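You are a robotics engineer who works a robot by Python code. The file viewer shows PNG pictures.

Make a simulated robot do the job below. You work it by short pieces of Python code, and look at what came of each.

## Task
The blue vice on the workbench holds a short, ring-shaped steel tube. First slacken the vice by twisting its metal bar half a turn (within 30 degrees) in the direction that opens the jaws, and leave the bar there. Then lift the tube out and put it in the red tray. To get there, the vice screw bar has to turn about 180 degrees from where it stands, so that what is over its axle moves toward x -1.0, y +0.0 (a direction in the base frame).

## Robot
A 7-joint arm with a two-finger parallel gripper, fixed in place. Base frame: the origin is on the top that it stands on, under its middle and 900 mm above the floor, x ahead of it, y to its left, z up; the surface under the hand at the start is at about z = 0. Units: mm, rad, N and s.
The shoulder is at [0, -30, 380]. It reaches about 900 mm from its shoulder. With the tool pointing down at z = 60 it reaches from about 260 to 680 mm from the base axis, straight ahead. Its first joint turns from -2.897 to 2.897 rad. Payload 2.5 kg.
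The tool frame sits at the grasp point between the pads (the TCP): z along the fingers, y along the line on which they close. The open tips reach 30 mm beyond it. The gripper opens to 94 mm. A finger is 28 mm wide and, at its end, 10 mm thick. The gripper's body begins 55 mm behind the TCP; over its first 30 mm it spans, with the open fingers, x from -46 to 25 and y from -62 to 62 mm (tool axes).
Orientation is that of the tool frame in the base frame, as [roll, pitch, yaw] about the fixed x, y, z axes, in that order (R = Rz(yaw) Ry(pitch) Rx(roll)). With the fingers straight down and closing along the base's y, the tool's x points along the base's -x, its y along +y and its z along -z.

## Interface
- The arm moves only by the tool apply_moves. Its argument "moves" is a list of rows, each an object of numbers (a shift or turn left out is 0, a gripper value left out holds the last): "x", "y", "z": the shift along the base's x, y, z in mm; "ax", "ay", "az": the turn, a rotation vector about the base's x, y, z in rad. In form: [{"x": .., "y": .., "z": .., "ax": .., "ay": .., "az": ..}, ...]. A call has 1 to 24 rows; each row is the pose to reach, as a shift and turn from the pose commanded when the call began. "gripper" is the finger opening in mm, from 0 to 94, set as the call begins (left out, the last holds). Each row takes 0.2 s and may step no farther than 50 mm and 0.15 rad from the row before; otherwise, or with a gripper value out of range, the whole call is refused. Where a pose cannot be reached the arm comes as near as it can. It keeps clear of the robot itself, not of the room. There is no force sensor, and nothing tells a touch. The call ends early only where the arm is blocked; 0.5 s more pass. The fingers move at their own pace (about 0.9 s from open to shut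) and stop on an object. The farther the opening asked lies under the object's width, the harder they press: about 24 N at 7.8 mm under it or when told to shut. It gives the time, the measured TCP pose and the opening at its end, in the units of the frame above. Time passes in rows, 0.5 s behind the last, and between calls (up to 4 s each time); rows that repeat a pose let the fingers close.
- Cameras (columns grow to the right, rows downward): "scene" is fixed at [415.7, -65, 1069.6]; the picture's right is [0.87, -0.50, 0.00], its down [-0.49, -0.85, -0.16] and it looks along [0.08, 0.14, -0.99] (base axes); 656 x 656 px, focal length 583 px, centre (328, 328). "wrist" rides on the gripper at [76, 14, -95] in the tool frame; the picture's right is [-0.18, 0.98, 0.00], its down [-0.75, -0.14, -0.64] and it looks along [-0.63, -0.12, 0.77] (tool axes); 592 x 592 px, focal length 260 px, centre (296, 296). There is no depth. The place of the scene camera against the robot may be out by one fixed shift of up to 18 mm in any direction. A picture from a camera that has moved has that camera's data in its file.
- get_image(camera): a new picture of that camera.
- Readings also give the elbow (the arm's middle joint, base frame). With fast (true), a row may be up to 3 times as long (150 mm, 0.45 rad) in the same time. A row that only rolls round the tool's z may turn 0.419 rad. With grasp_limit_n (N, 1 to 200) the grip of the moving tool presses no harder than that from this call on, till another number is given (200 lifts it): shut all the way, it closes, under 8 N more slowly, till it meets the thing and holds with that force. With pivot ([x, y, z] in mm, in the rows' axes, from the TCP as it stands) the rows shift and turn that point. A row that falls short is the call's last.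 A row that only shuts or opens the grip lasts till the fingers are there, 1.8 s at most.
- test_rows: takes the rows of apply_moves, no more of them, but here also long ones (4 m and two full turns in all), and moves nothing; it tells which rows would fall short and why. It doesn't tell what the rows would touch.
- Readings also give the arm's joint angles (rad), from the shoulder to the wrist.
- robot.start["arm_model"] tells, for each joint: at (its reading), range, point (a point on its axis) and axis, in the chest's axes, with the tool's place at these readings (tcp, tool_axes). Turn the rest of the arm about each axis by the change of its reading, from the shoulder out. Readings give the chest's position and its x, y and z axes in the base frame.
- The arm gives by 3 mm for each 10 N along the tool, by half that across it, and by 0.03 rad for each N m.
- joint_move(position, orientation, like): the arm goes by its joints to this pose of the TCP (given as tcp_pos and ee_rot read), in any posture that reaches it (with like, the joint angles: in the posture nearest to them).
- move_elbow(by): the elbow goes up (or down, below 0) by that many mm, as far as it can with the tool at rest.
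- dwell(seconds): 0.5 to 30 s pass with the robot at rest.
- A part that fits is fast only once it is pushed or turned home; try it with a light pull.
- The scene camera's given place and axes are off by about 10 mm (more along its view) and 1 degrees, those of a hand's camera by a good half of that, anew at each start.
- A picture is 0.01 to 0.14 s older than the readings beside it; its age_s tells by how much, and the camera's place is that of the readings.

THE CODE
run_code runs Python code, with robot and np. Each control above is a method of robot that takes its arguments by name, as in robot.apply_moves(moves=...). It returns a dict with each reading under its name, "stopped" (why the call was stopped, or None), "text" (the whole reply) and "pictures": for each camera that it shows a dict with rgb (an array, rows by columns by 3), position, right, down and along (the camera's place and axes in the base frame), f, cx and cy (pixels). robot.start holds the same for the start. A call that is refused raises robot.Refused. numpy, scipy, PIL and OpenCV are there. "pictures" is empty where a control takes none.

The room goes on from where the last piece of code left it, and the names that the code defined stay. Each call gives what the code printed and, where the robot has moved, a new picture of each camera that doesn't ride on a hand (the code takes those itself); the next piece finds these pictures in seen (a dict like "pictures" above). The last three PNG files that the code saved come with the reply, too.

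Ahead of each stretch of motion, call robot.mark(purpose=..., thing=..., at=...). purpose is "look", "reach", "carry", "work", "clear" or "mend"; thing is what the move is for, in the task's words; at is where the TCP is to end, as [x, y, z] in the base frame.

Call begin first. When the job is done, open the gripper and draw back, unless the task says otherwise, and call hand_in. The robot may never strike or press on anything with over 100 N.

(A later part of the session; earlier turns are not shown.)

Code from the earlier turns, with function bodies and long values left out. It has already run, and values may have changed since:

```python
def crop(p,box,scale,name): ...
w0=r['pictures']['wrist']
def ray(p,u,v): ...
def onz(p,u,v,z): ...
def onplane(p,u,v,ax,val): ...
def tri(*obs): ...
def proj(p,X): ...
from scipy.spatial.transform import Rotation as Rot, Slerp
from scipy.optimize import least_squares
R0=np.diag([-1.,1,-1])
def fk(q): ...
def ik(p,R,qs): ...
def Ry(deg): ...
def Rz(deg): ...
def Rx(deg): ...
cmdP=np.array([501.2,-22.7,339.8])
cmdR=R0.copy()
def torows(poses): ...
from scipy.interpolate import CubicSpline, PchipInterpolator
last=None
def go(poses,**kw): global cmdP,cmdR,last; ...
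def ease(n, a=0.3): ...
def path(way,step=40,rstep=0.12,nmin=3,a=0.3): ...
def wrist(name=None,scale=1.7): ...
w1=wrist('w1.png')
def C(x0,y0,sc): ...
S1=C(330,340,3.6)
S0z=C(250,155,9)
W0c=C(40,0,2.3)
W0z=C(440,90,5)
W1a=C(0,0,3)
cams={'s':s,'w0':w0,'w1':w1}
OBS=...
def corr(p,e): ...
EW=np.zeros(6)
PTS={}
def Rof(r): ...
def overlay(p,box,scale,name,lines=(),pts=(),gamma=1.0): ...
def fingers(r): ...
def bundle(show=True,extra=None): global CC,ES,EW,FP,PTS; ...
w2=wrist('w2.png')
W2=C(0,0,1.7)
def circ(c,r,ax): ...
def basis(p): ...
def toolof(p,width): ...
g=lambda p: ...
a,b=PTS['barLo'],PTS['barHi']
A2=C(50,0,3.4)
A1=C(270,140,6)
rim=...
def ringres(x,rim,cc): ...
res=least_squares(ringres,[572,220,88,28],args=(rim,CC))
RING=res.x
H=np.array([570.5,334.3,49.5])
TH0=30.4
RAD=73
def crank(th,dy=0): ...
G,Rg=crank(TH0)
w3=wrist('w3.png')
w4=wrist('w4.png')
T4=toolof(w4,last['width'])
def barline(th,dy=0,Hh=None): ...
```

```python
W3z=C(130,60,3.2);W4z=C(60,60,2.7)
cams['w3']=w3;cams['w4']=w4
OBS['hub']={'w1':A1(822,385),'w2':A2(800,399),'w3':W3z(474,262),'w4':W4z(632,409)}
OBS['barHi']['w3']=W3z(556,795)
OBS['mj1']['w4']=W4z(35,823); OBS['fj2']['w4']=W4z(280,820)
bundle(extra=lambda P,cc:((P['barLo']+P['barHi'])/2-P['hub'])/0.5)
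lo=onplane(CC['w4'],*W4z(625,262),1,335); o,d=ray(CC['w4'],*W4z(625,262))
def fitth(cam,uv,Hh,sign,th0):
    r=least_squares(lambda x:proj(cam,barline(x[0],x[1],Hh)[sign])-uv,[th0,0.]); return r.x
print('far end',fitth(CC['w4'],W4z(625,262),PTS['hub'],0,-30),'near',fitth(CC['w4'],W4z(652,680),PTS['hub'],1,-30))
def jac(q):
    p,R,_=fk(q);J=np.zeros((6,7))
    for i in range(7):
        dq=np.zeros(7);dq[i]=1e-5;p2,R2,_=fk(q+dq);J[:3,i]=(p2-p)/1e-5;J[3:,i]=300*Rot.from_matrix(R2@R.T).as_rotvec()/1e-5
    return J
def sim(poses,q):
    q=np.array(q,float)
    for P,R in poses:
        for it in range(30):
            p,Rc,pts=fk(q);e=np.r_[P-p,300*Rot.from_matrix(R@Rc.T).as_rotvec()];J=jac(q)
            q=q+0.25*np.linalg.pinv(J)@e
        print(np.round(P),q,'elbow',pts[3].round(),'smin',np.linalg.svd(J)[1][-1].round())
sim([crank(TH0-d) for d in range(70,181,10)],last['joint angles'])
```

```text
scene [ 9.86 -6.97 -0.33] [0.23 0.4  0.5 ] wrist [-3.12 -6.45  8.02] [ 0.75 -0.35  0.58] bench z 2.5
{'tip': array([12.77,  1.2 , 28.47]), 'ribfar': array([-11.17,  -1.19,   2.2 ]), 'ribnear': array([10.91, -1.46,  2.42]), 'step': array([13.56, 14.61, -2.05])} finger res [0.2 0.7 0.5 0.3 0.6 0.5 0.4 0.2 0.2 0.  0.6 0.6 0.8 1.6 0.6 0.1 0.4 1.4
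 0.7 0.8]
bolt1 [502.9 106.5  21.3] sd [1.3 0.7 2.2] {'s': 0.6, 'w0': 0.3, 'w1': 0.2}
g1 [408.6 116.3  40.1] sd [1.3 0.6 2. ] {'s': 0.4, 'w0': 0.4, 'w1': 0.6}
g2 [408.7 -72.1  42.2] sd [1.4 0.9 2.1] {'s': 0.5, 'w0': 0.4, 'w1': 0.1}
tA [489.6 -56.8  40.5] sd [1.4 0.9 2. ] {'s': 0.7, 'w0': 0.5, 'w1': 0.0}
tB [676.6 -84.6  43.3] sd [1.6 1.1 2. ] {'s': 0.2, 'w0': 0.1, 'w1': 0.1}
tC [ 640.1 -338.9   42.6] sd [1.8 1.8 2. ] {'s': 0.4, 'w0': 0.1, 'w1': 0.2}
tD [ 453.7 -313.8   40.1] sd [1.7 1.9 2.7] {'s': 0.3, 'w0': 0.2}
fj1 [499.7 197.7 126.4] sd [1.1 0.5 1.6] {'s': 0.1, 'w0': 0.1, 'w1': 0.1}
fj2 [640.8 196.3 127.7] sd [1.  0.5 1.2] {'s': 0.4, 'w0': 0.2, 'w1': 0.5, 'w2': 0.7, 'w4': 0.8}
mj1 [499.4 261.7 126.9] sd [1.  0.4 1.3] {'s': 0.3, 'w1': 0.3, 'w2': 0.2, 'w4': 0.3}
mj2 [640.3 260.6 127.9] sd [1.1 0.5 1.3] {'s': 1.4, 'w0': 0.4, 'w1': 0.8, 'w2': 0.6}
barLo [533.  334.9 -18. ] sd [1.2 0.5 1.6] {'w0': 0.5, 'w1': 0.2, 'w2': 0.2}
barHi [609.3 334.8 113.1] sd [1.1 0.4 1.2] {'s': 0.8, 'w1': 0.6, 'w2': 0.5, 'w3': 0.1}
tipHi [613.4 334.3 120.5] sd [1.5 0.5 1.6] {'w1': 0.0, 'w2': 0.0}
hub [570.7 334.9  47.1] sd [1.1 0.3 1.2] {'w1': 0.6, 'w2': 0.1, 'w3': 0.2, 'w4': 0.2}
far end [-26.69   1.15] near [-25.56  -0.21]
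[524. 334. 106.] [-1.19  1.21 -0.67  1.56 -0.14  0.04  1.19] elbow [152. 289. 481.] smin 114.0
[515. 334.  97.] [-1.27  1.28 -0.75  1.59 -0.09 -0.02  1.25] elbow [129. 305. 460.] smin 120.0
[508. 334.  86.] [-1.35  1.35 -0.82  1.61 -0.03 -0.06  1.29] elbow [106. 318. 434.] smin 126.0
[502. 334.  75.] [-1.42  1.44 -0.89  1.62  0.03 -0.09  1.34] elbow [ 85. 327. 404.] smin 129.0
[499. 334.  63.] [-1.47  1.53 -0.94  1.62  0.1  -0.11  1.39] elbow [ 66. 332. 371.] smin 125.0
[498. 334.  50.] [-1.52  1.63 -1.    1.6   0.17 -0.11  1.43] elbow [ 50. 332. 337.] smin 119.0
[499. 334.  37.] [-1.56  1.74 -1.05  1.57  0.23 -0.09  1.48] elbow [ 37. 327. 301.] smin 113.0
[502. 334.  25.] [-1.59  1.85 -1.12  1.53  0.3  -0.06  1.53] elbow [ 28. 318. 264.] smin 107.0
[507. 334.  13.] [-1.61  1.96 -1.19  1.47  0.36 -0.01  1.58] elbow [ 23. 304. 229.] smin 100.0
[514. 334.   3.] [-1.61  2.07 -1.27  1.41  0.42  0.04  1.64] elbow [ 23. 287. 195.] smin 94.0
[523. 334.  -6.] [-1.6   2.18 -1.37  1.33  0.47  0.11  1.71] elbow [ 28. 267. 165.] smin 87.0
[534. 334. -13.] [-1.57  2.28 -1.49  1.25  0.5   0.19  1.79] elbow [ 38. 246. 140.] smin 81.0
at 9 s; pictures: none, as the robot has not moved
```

```python
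from scipy.spatial import cKDTree
H=np.array([570.7,334.9,47.3])
def edge(pl,n=60): return np.concatenate([np.linspace(pl[i],pl[(i+1)%len(pl)],n) for i in range(len(pl))])
obs=np.concatenate([edge(np.array([[499,100],[641,100],[641,128],[499,128.]])),edge(np.array([[535,25],[606,25],[606,128],[535,128.]]))])
def clear(P,R):
    body=edge(np.array([[-46,-55],[25,-55],[25,-85],[50,-130],[-50,-130],[-46,-85.]]))
    B=np.array([P+R@np.array([x,0,z]) for x,z in body])[:,[0,2]]
    return cKDTree(obs).query(B)[0].min()
def crank2(d,gs,dy=0):
    th=TH0-d; g=PchipInterpolator([60,90,120,150,190],gs)(d)
    return (H+74*np.array([np.sin(np.radians(th)),0,np.cos(np.radians(th))])+[0,dy,0],Ry(g)@R0)
for gs in ([-39,-50,-57,-60,-60],[-39,-50,-56,-54,-50]):
    ps=[crank2(d,gs) for d in range(70,186,10)]
    print([round(clear(*p)) for p in ps]); sim(ps[1::2],last['joint angles']) if 0 else sim(ps,last['joint angles'])
    print(robot.test_rows(moves=torows(ps))['text'])
```

```text
[21, 21, 21, 20, 20, 23, 24, 24, 28, 33, 37, 26]
[524. 335. 104.] [-1.21  1.23 -0.69  1.56 -0.13  0.03  1.21] elbow [147. 293. 475.] smin 115.0
[514. 335.  95.] [-1.3   1.3  -0.78  1.6  -0.07 -0.03  1.27] elbow [120. 310. 450.] smin 122.0
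[507. 335.  85.] [-1.38  1.38 -0.85  1.62 -0.01 -0.07  1.31] elbow [ 98. 322. 423.] smin 129.0
[501. 335.  73.] [-1.44  1.47 -0.91  1.62  0.05 -0.1   1.36] elbow [ 79. 329. 395.] smin 128.0
[498. 335.  61.] [-1.48  1.55 -0.95  1.62  0.1  -0.11  1.39] elbow [ 64. 332. 367.] smin 124.0
[497. 335.  48.] [-1.51  1.62 -0.98  1.6   0.15 -0.11  1.42] elbow [ 54. 332. 342.] smin 120.0
[498. 335.  35.] [-1.52  1.68 -1.01  1.57  0.19 -0.1   1.45] elbow [ 49. 329. 319.] smin 116.0
[501. 335.  22.] [-1.53  1.74 -1.03  1.53  0.22 -0.08  1.47] elbow [ 47. 325. 298.] smin 112.0
[506. 335.  11.] [-1.52  1.79 -1.05  1.49  0.24 -0.07  1.49] elbow [ 50. 321. 283.] smin 109.0
[514. 335.   0.] [-1.5   1.82 -1.06  1.44  0.25 -0.06  1.5 ] elbow [ 58. 317. 272.] smin 106.0
[523. 335.  -9.] [-1.47  1.85 -1.07  1.39  0.26 -0.04  1.5 ] elbow [ 67. 312. 263.] smin 103.0
[533. 335. -17.] [-1.44  1.87 -1.09  1.34  0.26 -0.03  1.5 ] elbow [ 78. 307. 255.] smin 100.0
every row is in reach
[21, 21, 21, 20, 20, 22, 21, 18, 22, 25, 25, 16]
[524. 335. 104.] [-1.21  1.23 -0.69  1.56 -0.13  0.03  1.21] elbow [146. 294. 475.] smin 115.0
[514. 335.  95.] [-1.31  1.31 -0.79  1.6  -0.07 -0.03  1.27] elbow [119. 311. 449.] smin 122.0
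[507. 335.  85.] [-1.38  1.38 -0.85  1.62 -0.01 -0.07  1.31] elbow [ 98. 322. 423.] smin 129.0
[501. 335.  73.] [-1.43  1.46 -0.9   1.62  0.05 -0.1   1.36] elbow [ 79. 329. 395.] smin 128.0
[498. 335.  61.] [-1.48  1.54 -0.95  1.62  0.1  -0.11  1.39] elbow [ 64. 332. 368.] smin 124.0
[497. 335.  48.] [-1.49  1.6  -0.96  1.6   0.13 -0.11  1.41] elbow [ 59. 332. 349.] smin 121.0
[498. 335.  35.] [-1.48  1.62 -0.96  1.57  0.14 -0.1   1.42] elbow [ 62. 330. 339.] smin 120.0
[501. 335.  22.] [-1.46  1.64 -0.95  1.54  0.14 -0.09  1.42] elbow [ 69. 328. 332.] smin 118.0
[506. 335.  11.] [-1.44  1.66 -0.94  1.5   0.14 -0.09  1.42] elbow [ 79. 325. 326.] smin 117.0
[514. 335.   0.] [-1.4   1.67 -0.92  1.45  0.13 -0.07  1.42] elbow [ 90. 321. 321.] smin 115.0
[523. 335.  -9.] [-1.36  1.68 -0.91  1.4   0.12 -0.06  1.41] elbow [104. 317. 318.] smin 113.0
[533. 335. -17.] [-1.31  1.68 -0.89  1.35  0.1  -0.04  1.39] elbow [120. 312. 316.] smin 112.0
every row is in reach
at 9 s; pictures: scene
```

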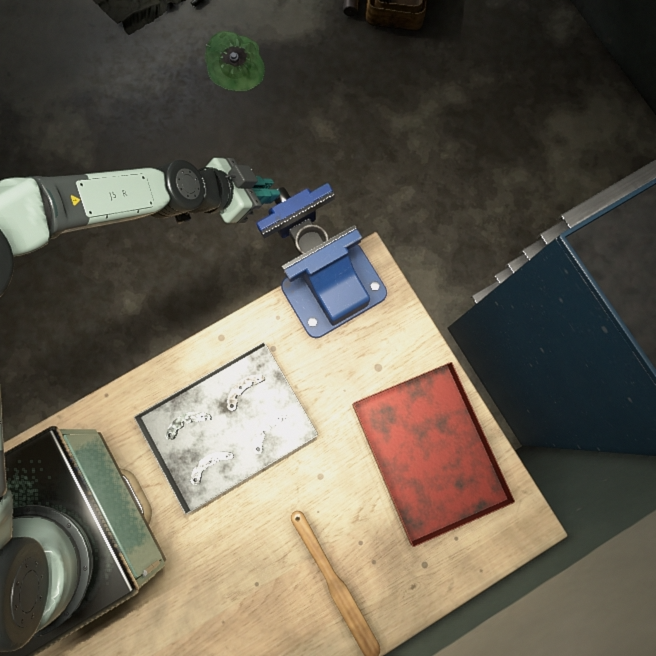

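```python
gs=[-39,-50,-57,-60,-60]
ds=[63,69,78,88,98,108,118,128,138,148,158,167,174,179,182]
go([crank2(d,gs,dy=d/180*2) for d in ds])
w5=wrist('w5.png'); T5=toolof(w5,last['width']); print(T5)
bl=barline(TH0-180,2)
overlay(corr(w5,EW),(60,160,450,480),2.7,'w5z.png',lines=[bl],pts=bl+[H]+[PTS[n] for n in('mj1','mj2','fj1','fj2')],gamma=0.6)
s5=robot.get_image(camera='scene')['pictures']['scene']
overlay(CC['s']|{'rgb':s5['rgb']},(220,150,380,290),6,'s5z.png',pts=bl)
```

```text
{'t': 11.9, 'tcp_pos': [533.4, 338.3, -18.4], 'ee_rot': [-3.141, 1.054, 3.14], 'width': 12.4, 'joint angles': [-1.443, 1.883, -1.1, 1.323, 0.297, -0.012, 1.491], 'elbow': [80.2, 307.6, 250.2], 'stopped': None}
{'tcp_pos': array([534.11, 337.32, -18.43]), 'ee_rot': array([-3.14,  1.05, -3.14]), 'width': 12.4}
at 12 s; pictures: scene, w5.png, w5z.png, s5z.png
```

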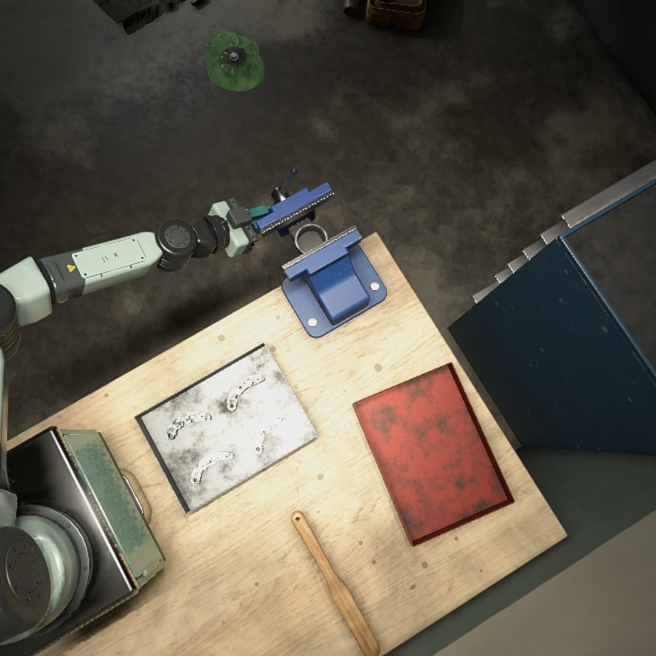

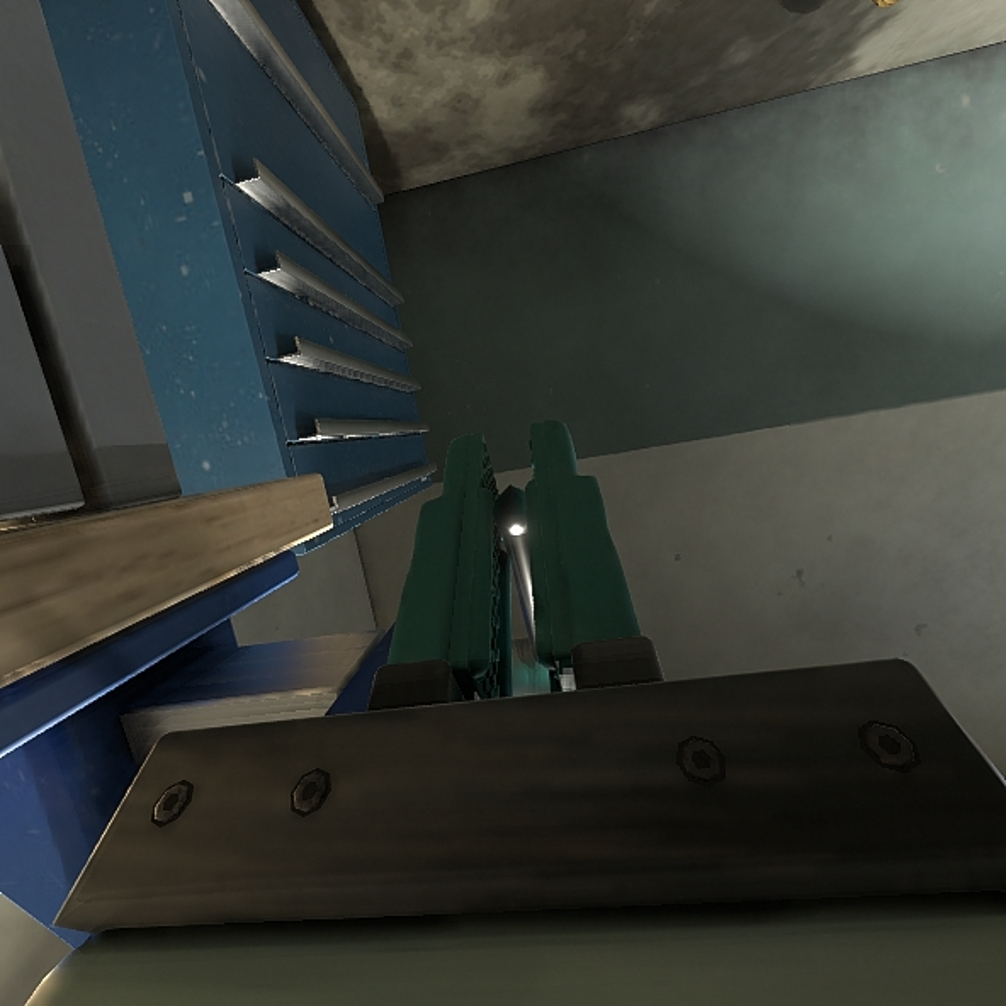

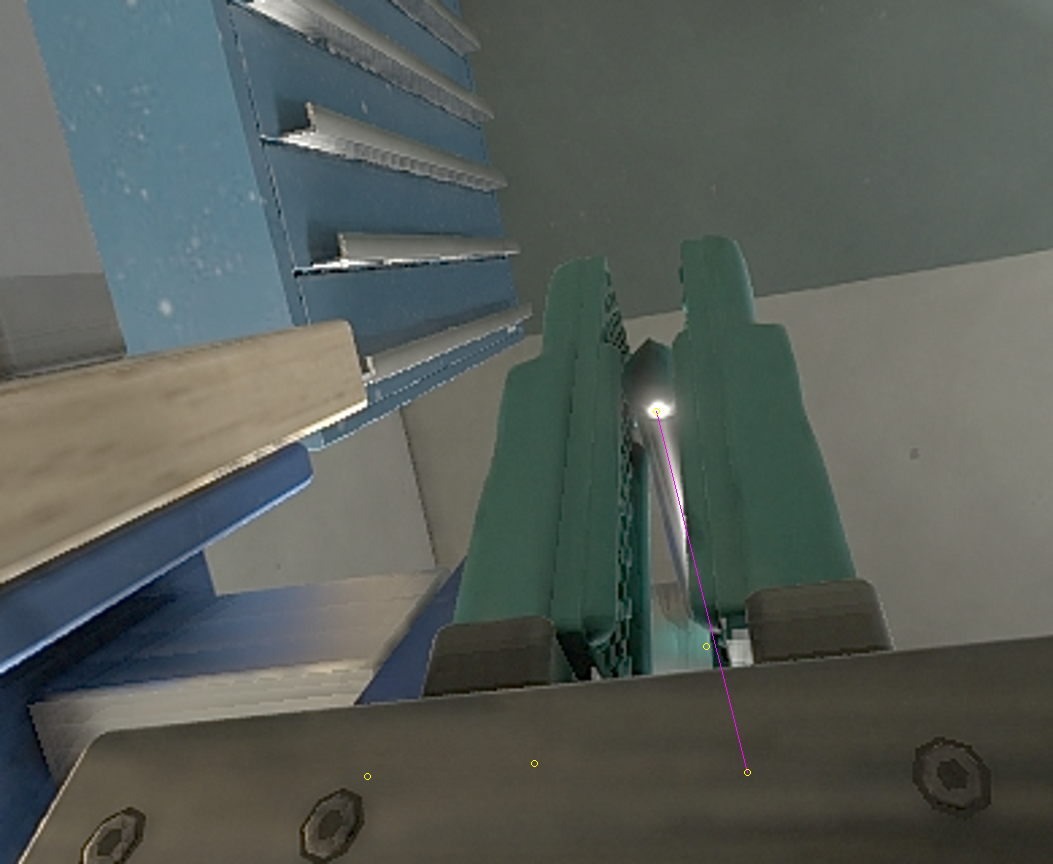

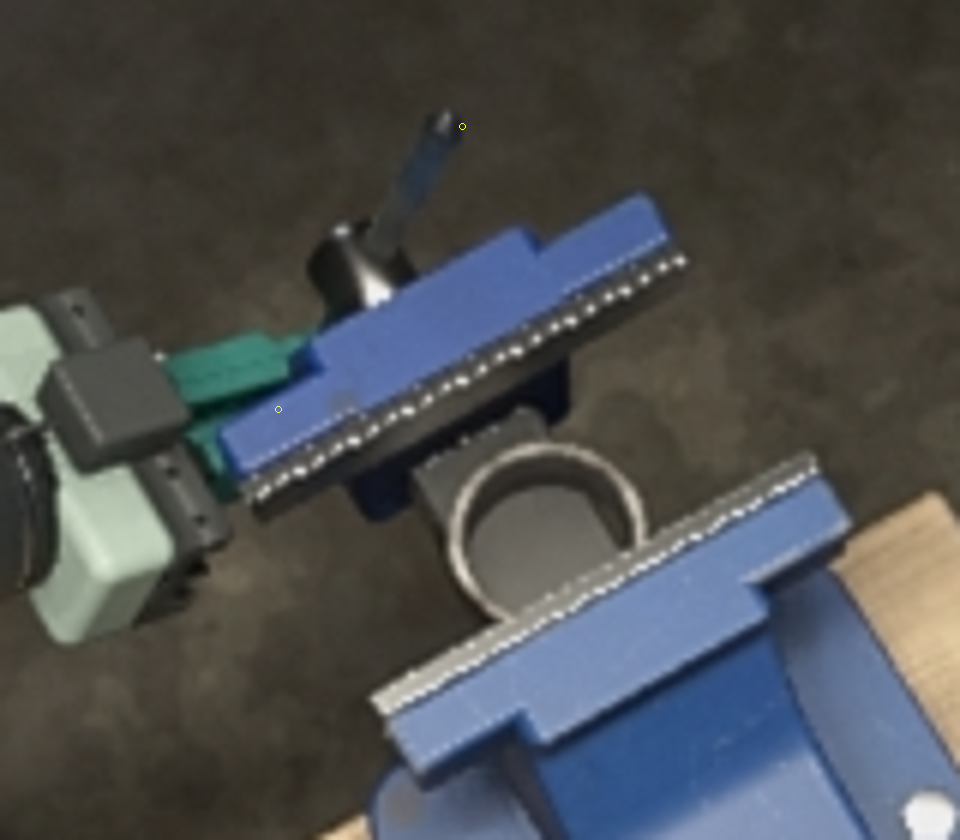

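```python
S5z=C(220,150,6);W5z=C(60,160,2.7)
print('scene: turned',TH0-fitth(CC['s'],S5z(444,130),H,0,-150)[0],'start check',fitth(CC['s'],S0z(430,143),H,1,30))
print('wrist: turned',TH0-fitth(corr(w5,EW),W5z(652,388),H,1,-150)[0])
res=least_squares(ringres,RING,args=(rim,CC));RING=res.x;print('ring',RING)
BOX={'mwing':([499,261,100],[641,288,129]),'mbody':([535,266,22],[606,319,129]),'fwing':([499,170,100],[641,198,129]),'fbody':([535,85,0],[606,192,129]),
'slide':([548,190,28],[593,270,65]),'bench':([-200,-450,-40],[700,203,3]),'hub':([555,315,31],[587,352,64]),'barU':([570,330,47],[614,345,125]),'barL':([528,330,-28],[572,345,47])}
def boxpts(lo,hi,n=7):
    g=np.stack(np.meshgrid(*[np.linspace(lo[i],hi[i],n) for i in range(3)]),-1).reshape(-1,3); return g
def hand(w):
    o=[boxpts([-46,-62,-85],[25,62,-55],9),boxpts([-50,-62,-140],[50,62,-85]),boxpts([55,-15,-125],[100,45,-80],5)]
    for sg in(-1,1):
        o+=[boxpts([-14,sg*w/2,-2],[14,sg*(w/2+12),30],5),boxpts([-15,sg*w/2,-55],[15,sg*(w/2+20),-2],5)]
    return np.concatenate(o)
def clear3(P,R,w):
    X=P+hand(w)@R.T;best=(1e9,'')
    for n,(lo,hi) in BOX.items():
        d=np.linalg.norm(np.maximum(0,np.maximum(np.array(lo)-X,X-np.array(hi))),axis=1).min()
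        if d<best[0]:best=(round(d),n)
    return best
def RR(g,yaw): return Ry(g)@Rz(yaw)@R0
way=[([482,338,13],RR(-60,0)),([448,342,85],RR(-48,-4)),([462,325,175],RR(-28,-25)),([525,262,215],RR(-8,-68)),([570,224,190],RR(0,-90))]
pp=path(way,step=42,rstep=0.125,a=0.17);print(len(pp))
print([clear3(P,R,80) for P,R in pp])
sim(pp,last['joint angles'])
print(robot.test_rows(moves=torows(pp[:24]))['text'])
```

```text
scene: turned 184.94158076770242 start check [31.62  1.93]
wrist: turned 184.67562015588402
ring [570.09 220.18  94.37  28.72]
21
[(21, 'mbody'), (24, 'mbody'), (23, 'mbody'), (39, 'mbody'), (38, 'mwing'), (26, 'mwing'), (26, 'mwing'), (26, 'mwing'), (31, 'mwing'), (36, 'mwing'), (40, 'mwing'), (44, 'mwing'), (47, 'mwing'), (50, 'mwing'), (51, 'mwing'), (52, 'mwing'), (49, 'mwing'), (45, 'mwing'), (40, 'fwing'), (35, 'fwing'), (33, 'fwing')]
[529. 337. -16.] [-1.45  1.87 -1.08  1.35  0.29 -0.02  1.48] elbow [ 74. 308. 256.] smin 99.0
[512. 337.  -8.] [-1.5   1.84 -1.06  1.42  0.29 -0.04  1.48] elbow [ 57. 314. 264.] smin 103.0
[488. 338.   7.] [-1.57  1.79 -1.04  1.52  0.28 -0.07  1.48] elbow [ 32. 323. 281.] smin 108.0
[464. 340.  39.] [-1.57  1.6  -0.95  1.65  0.2  -0.1   1.42] elbow [ 30. 335. 346.] smin 119.0
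[448. 342.  79.] [-1.52  1.37 -0.85  1.74  0.1  -0.08  1.36] elbow [ 47. 331. 427.] smin 129.0
[449. 341. 108.] [-1.44  1.22 -0.78  1.76  0.05 -0.01  1.32] elbow [ 73. 315. 482.] smin 132.0
[452. 337. 134.] [-1.35  1.08 -0.7   1.76  0.03  0.07  1.3 ] elbow [ 98. 293. 525.] smin 131.0
[456. 332. 156.] [-1.25  0.98 -0.61  1.74  0.03  0.16  1.27] elbow [122. 267. 558.] smin 126.0
[461. 326. 172.] [-1.14  0.9  -0.52  1.72  0.05  0.25  1.24] elbow [144. 242. 580.] smin 124.0
[466. 320. 182.] [-1.08  0.88 -0.48  1.68  0.09  0.33  1.26] elbow [156. 229. 588.] smin 127.0
[473. 313. 191.] [-1.04  0.86 -0.47  1.64  0.14  0.42  1.29] elbow [166. 220. 592.] smin 125.0
[482. 303. 199.] [-0.99  0.85 -0.45  1.6   0.18  0.5   1.32] elbow [177. 210. 594.] smin 122.0
[492. 293. 206.] [-0.94  0.85 -0.45  1.55  0.23  0.58  1.36] elbow [189. 201. 594.] smin 120.0
[503. 283. 211.] [-0.89  0.86 -0.44  1.5   0.28  0.66  1.39] elbow [201. 192. 592.] smin 116.0
[515. 272. 214.] [-0.83  0.88 -0.43  1.45  0.32  0.74  1.43] elbow [215. 184. 588.] smin 113.0
[526. 261. 215.] [-0.78  0.9  -0.43  1.39  0.37  0.81  1.48] elbow [228. 176. 581.] smin 110.0
[538. 250. 212.] [-0.75  0.94 -0.44  1.32  0.4   0.89  1.56] elbow [242. 172. 568.] smin 105.0
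[552. 239. 204.] [-0.71  0.99 -0.45  1.24  0.43  0.96  1.63] elbow [257. 168. 553.] smin 100.0
[562. 231. 197.] [-0.67  1.03 -0.46  1.18  0.45  1.01  1.69] elbow [269. 163. 539.] smin 95.0
[568. 226. 192.] [-0.65  1.06 -0.46  1.14  0.46  1.04  1.72] elbow [276. 160. 530.] smin 92.0
[570. 224. 190.] [-0.65  1.07 -0.46  1.12  0.47  1.05  1.73] elbow [279. 159. 527.] smin 91.0
every row is in reach
at 12 s; pictures: scene
```

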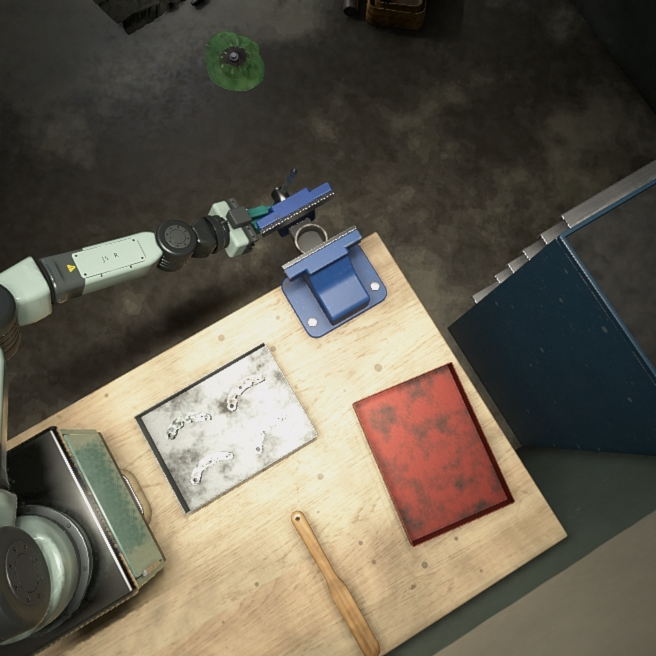

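```python
robot.mark(purpose='clear',thing='vice screw bar',at=[482,338,13])
go([(cmdP,cmdR)],gripper=28)
robot.mark(purpose='reach',thing='steel tube',at=[570,223,98])
go(pp,gripper=80)
w6=wrist('w6.png'); T6=toolof(w6,last['width']); print(T6)
s6=robot.get_image(camera='scene')['pictures']['scene']
overlay(corr(w6,EW),(150,60,450,340),3.6,'w6z.png',lines=[circ([RING[0],RING[1]+2.5,RING[2]],RING[3],2)],pts=[PTS[n] for n in('mj1','mj2','fj1','fj2')],gamma=0.7)
```

```text
{'t': 12.4, 'tcp_pos': [535.4, 337.1, -17.5], 'ee_rot': [3.133, 1.049, 3.134], 'width': 28.1, 'joint angles': [-1.431, 1.876, -1.093, 1.318, 0.291, -0.017, 1.485], 'elbow': [77.8, 306.7, 253.9], 'stopped': None}
{'t': 16.9, 'tcp_pos': [568.4, 222.9, 190.7], 'ee_rot': [3.14, 0.0, 1.572], 'width': 79.9, 'joint angles': [-0.635, 1.058, -0.438, 1.131, 0.442, 1.042, 1.747], 'elbow': [281.5, 157.1, 529.2], 'stopped': None}
{'tcp_pos': array([569.74, 224.19, 190.5 ]), 'ee_rot': array([-3.14,  0.  ,  1.57]), 'width': 79.9}
at 17 s; pictures: scene, w6.png, w6z.png
```

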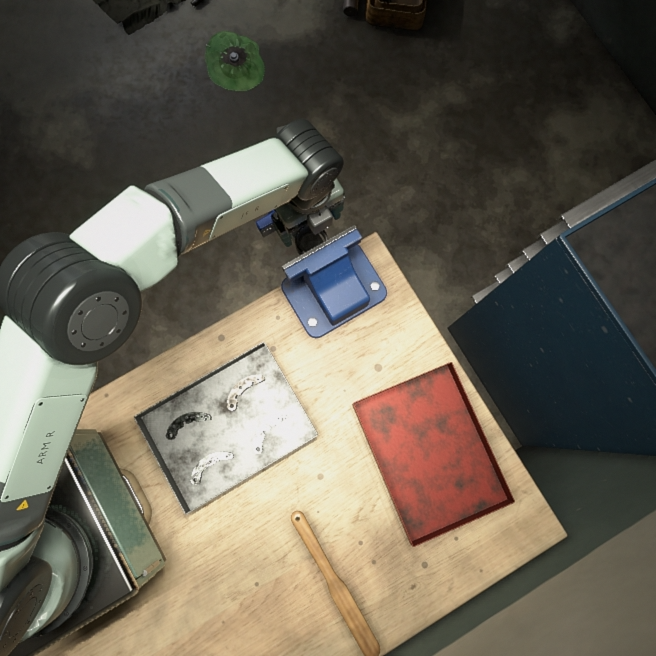

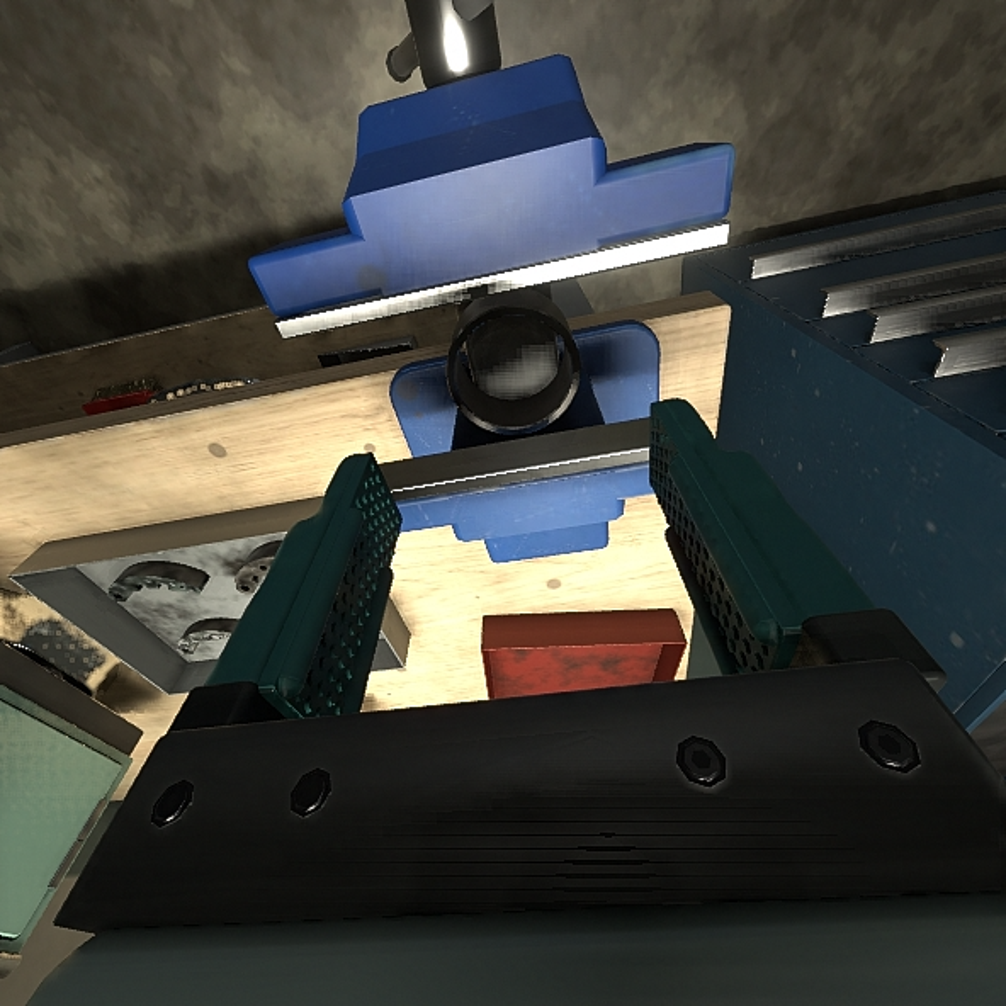

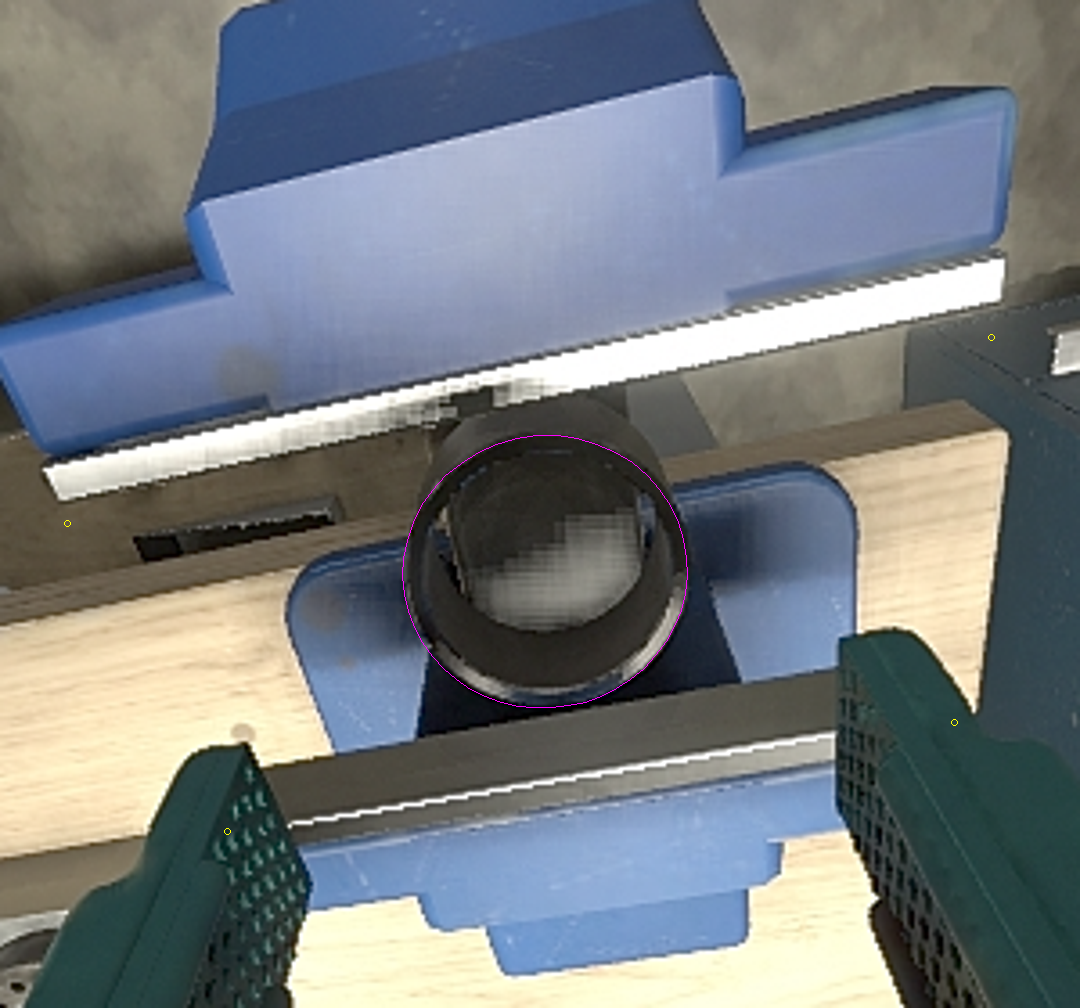

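```python
W6z=C(150,60,3.6);c6=corr(w6,EW)
print('mov edge',[onz(c6,*W6z(*p),127.5).round(1) for p in((60,501),(1002,300))])
print('fix top edge',[onz(c6,*W6z(*p),127.5).round(1) for p in((290,822),(835,732))])
print('fix plate bottom',[onplane(c6,*W6z(*p),1,197.2).round(1) for p in((290,763),(835,667))])
rim6={'w6':[W6z(*p) for p in[(403,575),(430,490),(550,437),(660,487),(688,570),(660,655),(545,707),(440,668)]]}
r6=least_squares(lambda x:ringres([x[0],x[1],94.4,x[2]],rim6,{'w6':c6}),[570,222,28.7]);print(r6.x,np.round(r6.fun,1))
print('ring bottom',[onz(c6,*W6z(550,396),z).round(1) for z in(62,65,68)])
print('knob lo',fitth(c6,W2(400,66),H,1,-154), 'turn',TH0-fitth(c6,W2(400,66),H,1,-154)[0])
print('tray corners',[onz(c6,*W2(*p),41).round(1) for p in((483,648),(685,642))],[onz(c6,*W2(*p),2).round(1) for p in((483,616),(675,609))])
print('tray floor',tri((CC['w0'],*W0c(250,619)),(CC['w1'],*W1a(95,903)),(CC['s'],*S1(637,570))), tri((CC['w1'],*W1a(349,575)),(c6,*W2(483,616))),tri((CC['w1'],*W1a(495,885)),(c6,*W2(675,609))))
print([clear3(np.array([570,223,z]),RR(0,-90),80) for z in(190,150,120,98)])
```

```text
mov edge [array([500.4, 265.4, 127.5]), array([641.5, 265. , 127.5])]
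fix top edge [array([513.3, 198.3, 127.5]), array([619.5, 198.3, 127.5])]
fix plate bottom [array([508. , 197.2, 103.4]), array([625.8, 197.2, 102.8])]
[570.14 222.64  28.87] [-0.1  0.3 -0.4  0.1 -0.1  0.4 -0.5  0.3]
ring bottom [array([576.8, 249.6,  62. ]), array([576.9, 250.3,  65. ]), array([576.9, 251. ,  68. ])]
knob lo [-155.15    2.82] turn 185.54654486219854
tray corners [array([491.5, -54.8,  41. ]), array([676.2, -82.6,  41. ])] [array([489.4, -58.5,   2. ]), array([678.9, -85.6,   2. ])]
tray floor (array([ 638.7, -337.8,    8.1]), [0.6, 0.2, 0.8]) (array([490.1, -57. ,   3.5]), [0.4, 0.4]) (array([679.7, -88. ,   0.6]), [0.3, 0.3])
[(33, 'fwing'), (11, 'fwing'), (10, 'fwing'), (10, 'fwing')]
at 17 s; pictures: none, as the robot has not moved
```

```python
Rr=RR(0,-90)
robot.mark(purpose='reach',thing='steel tube',at=[570.1,222.8,97.5])
go(path([([570.1,222.8,97.5],Rr)],step=30,a=0.35))
go([(cmdP,cmdR)],gripper=0)
w7=wrist('w7.png'); T7=toolof(w7,last['width']); print(T7)
overlay(corr(w7,EW),(130,150,470,430),3.2,'w7z.png',lines=[circ([570.1,222.6,94.4],28.8,2)],gamma=0.6)
```

```text
{'t': 18.3, 'tcp_pos': [569.1, 224.6, 97.6], 'ee_rot': [3.14, 0.0, 1.572], 'width': 79.9, 'joint angles': [-0.611, 1.215, -0.396, 1.098, 0.475, 0.911, 1.733], 'elbow': [302.2, 161.3, 473.8], 'stopped': None}
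{'t': 19.4, 'tcp_pos': [569.4, 224.5, 97.6], 'ee_rot': [3.14, 0.0, 1.572], 'width': 57.5, 'joint angles': [-0.611, 1.216, -0.396, 1.096, 0.475, 0.913, 1.733], 'elbow': [302.2, 161.3, 473.8], 'stopped': None}
{'tcp_pos': array([569.23, 224.64,  97.58]), 'ee_rot': array([ 3.14, -0.  ,  1.57]), 'width': 57.5}
at 19 s; pictures: scene, w7.png, w7z.png
```

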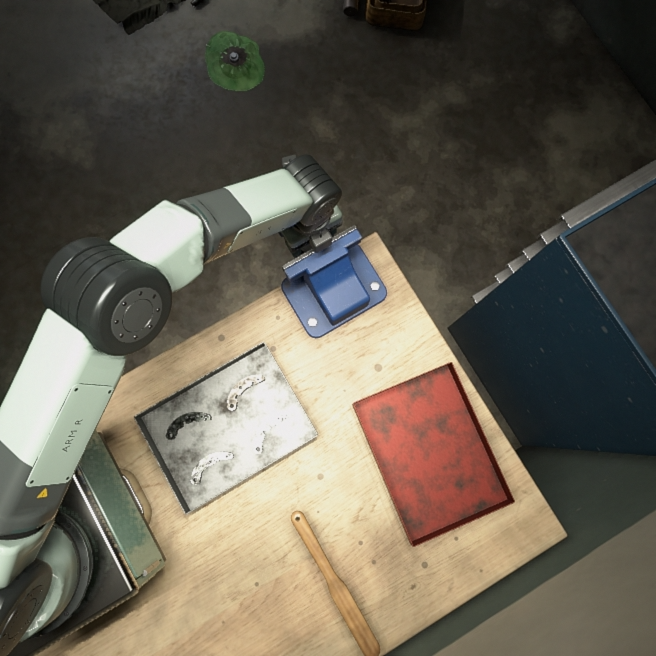

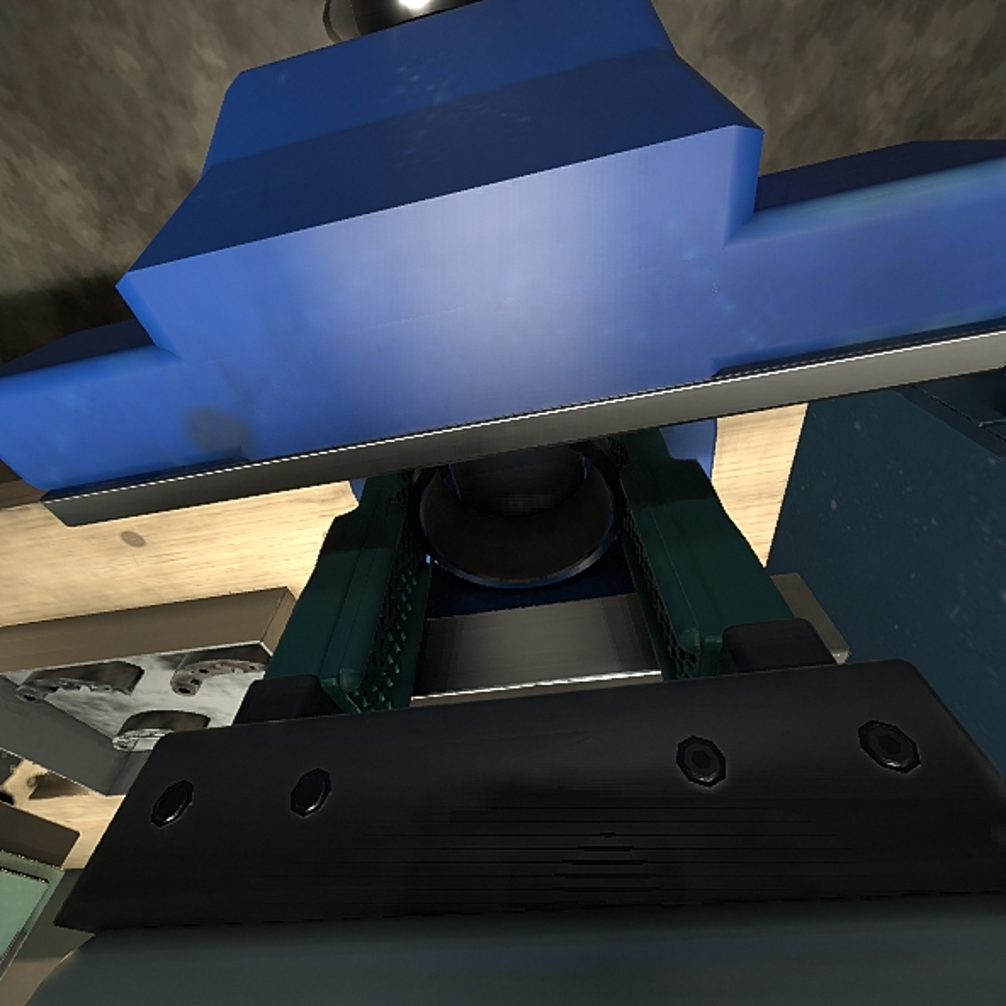

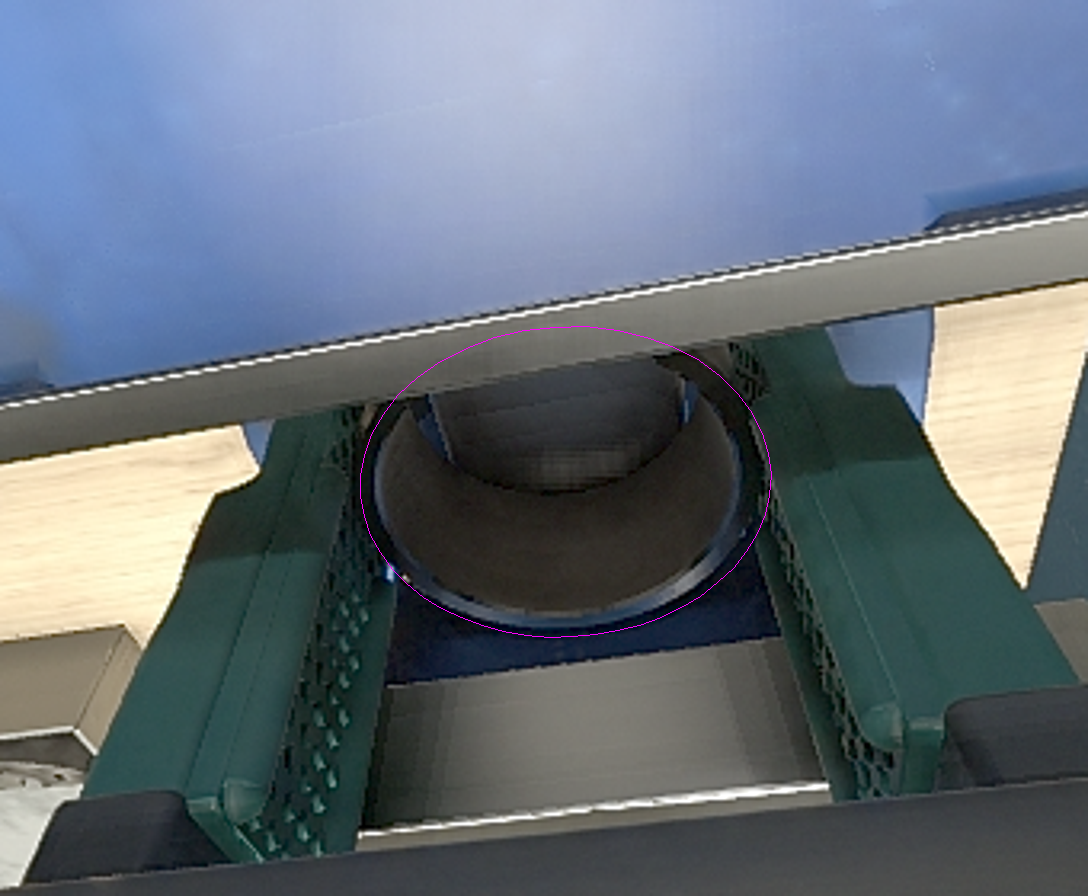

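```python
W7z=C(130,150,3.2);c7=corr(w7,EW)
ym=np.mean([onz(c7,*W7z(*p),127.5)[1] for p in((0,463),(1087,277))]); yf=np.mean([onz(c7,*W7z(*p),127.5)[1] for p in((360,833),(828,787))])
yr=onz(c7,*W7z(555,629),94.4)[1]+28.8
print(ym,yf,yr,(ym+yf)/2-yr)
dy=float(np.clip((ym+yf)/2-yr,7,9.5)); Y=222.8+dy
robot.mark(purpose='carry',thing='steel tube',at=[565,-195,39])
go([(np.array([570.1,222.8+a,97.5+b]),Rr) for a,b in((dy*.5,1.5),(dy,3),(dy,7),(dy,18),(dy,35),(dy,55),(dy,74),(dy,86))])
w8=wrist('w8.png'); T8=toolof(w8,last['width']); print(T8)
```

```text
266.21734993161624 199.78250600463798 225.37243826778706 7.62748970034005
{'t': 21.4, 'tcp_pos': [570.1, 229.7, 183.6], 'ee_rot': [3.14, 0.0, 1.572], 'width': 57.5, 'joint angles': [-0.635, 1.077, -0.428, 1.107, 0.436, 1.042, 1.763], 'elbow': [282.6, 160.8, 523.4], 'stopped': None}
{'tcp_pos': array([570.07, 231.42, 184.59]), 'ee_rot': array([-3.14, -0.  ,  1.57]), 'width': 57.5}
at 21 s; pictures: scene, w8.png
```

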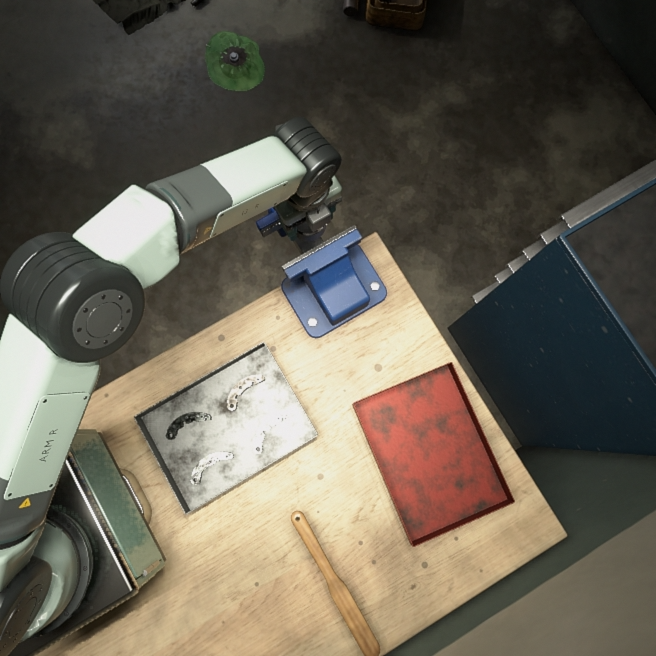

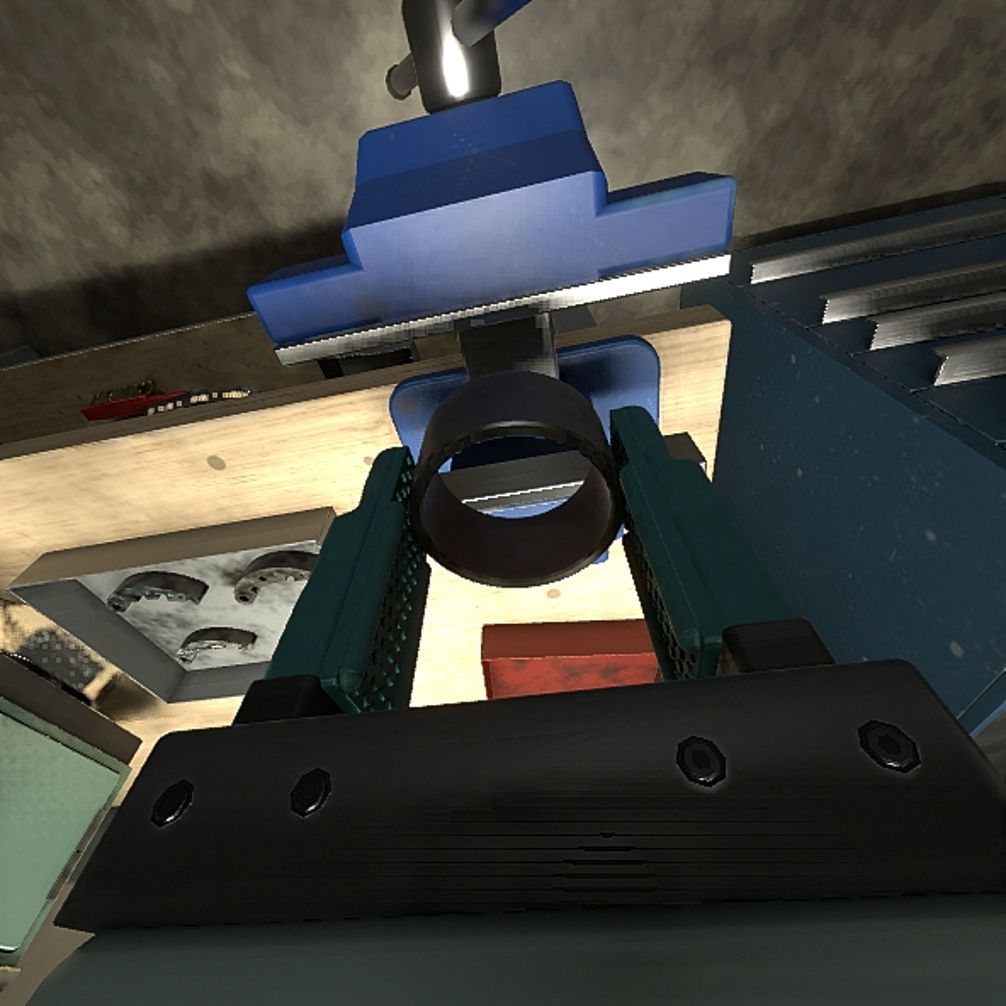

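```python
c8=corr(w8,EW);tp=T8['tcp_pos']
rim8={'w8':[W2(*p) for p in[(413,510),(522,421),(626,505),(520,588),(445,565),(595,562),(450,441),(590,440)]]}
r8=least_squares(ringres,[570,231,181,28.8],args=(rim8,{'w8':c8}));print('rim rel tcp',r8.x[:3]-tp,r8.x[3],np.round(r8.fun,1))
r8=least_squares(lambda x:ringres([*x,28.8],rim8,{'w8':c8}),[570,231,181]);print('rim rel tcp',r8.x[:3]-tp)
zb=least_squares(lambda z:[np.hypot(*(onz(c8,*W2(*p),z[0])[:2]-r8.x[:2]))-28.8 for p in((520,371),(460,385),(570,385))],[150]).x[0];print('bottom rel tcp',zb-tp[2])
pp=path([([569,120,188],Rr),([566,-70,160],Rr),([565,-180,112],Rr),([565,-193,85],Rr)],step=42,a=0.25);print(len(pp))
go(pp)
w9=wrist('w9.png'); T9=toolof(w9,last['width']); print(T9)
```

```text
rim rel tcp [11.34 76.15 84.82] 4.113810605805957e-05 [-0.  0. -0.  0. -0. -0.  0. -0.]
rim rel tcp [ 0.52 -1.31 -5.18]
bottom rel tcp -34.906626227963926
15
{'t': 24.9, 'tcp_pos': [566.1, -193.6, 85.0], 'ee_rot': [3.14, 0.0, 1.572], 'width': 57.5, 'joint angles': [0.087, 1.143, -0.335, 1.306, 0.449, 0.766, 1.005], 'elbow': [346.6, -71.9, 504.3], 'stopped': None}
{'tcp_pos': array([ 566.03, -192.08,   84.46]), 'ee_rot': array([ 3.14, -0.  ,  1.57]), 'width': 57.5}
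at 25 s; pictures: scene, w9.png
```

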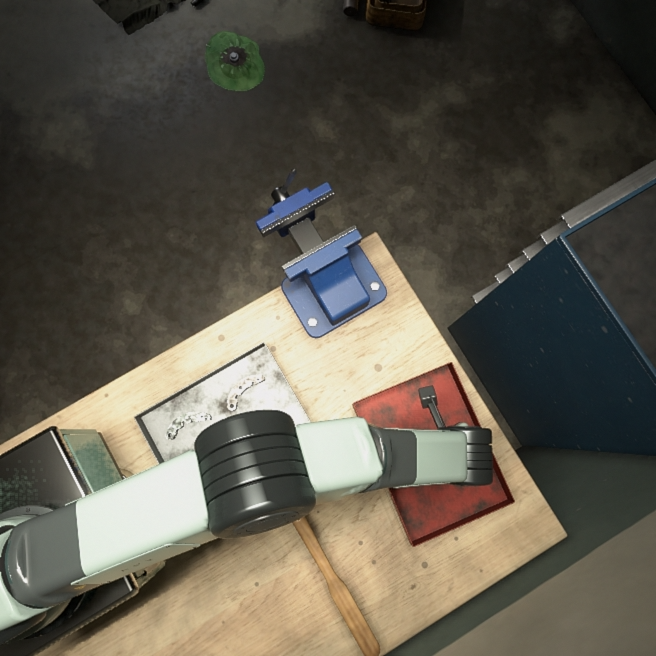

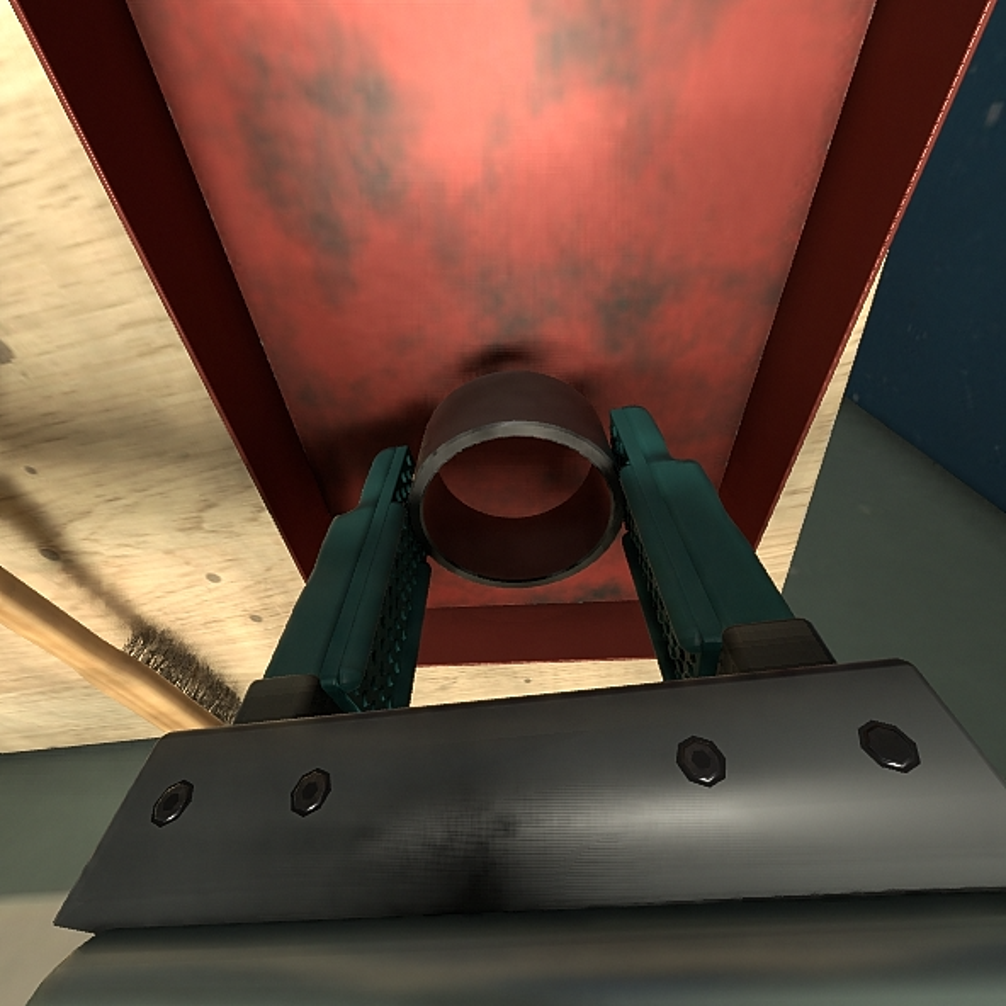

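```python
c9=corr(w9,EW)
def width(L,Rr_,z):
    a,b=[onz(c9,*W2(*p),z) for p in L]; d=(b-a)/np.linalg.norm(b-a); n=np.array([-d[1],d[0],0])
    return [round(abs((onz(c9,*W2(*p),z)-a)@n),1) for p in Rr_]
print('outer from fit',np.linalg.norm(PTS['tA']-PTS['tB']),np.linalg.norm(PTS['tC']-PTS['tD']))
for z in(38,40,42): print('rim outer',z,width([(9,0),(304,580)],[(998,0),(757,553)],z))
for z in(0,2,4,6): print('floor',z,width([(130,0),(328,510)],[(876,0),(720,490)],z))
print('knots',[tri((CC['w0'],*OBS[n]['w0']),(c9,*W2(*uv))) for n,uv in(('kI',(213,578)),('kG',(30,470)),('kH',(49,554)),('kJ',(527,681)))])
crop(w9,(0,0,120,120),6,'a.png');crop(w9,(472,0,592,120),6,'b.png')
```

```text
outer from fit 189.0090778232502 188.03975250055572
rim outer 38 [np.float64(196.4), np.float64(196.7)]
rim outer 40 [np.float64(193.4), np.float64(193.7)]
rim outer 42 [np.float64(190.4), np.float64(190.7)]
floor 0 [np.float64(191.1), np.float64(192.7)]
floor 2 [np.float64(188.8), np.float64(190.4)]
floor 4 [np.float64(186.6), np.float64(188.1)]
floor 6 [np.float64(184.3), np.float64(185.8)]
knots [(array([ 445.7, -248.7,   79.1]), [36.5, 36.5]), (array([ 390.6, -199.1,   56.4]), [33.0, 33.0]), (array([ 390.5, -223.3,   71.7]), [30.7, 30.7]), (array([ 535.3, -419.6,    0.3]), [0.2, 0.2])]
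at 25 s; pictures: a.png, b.png
```

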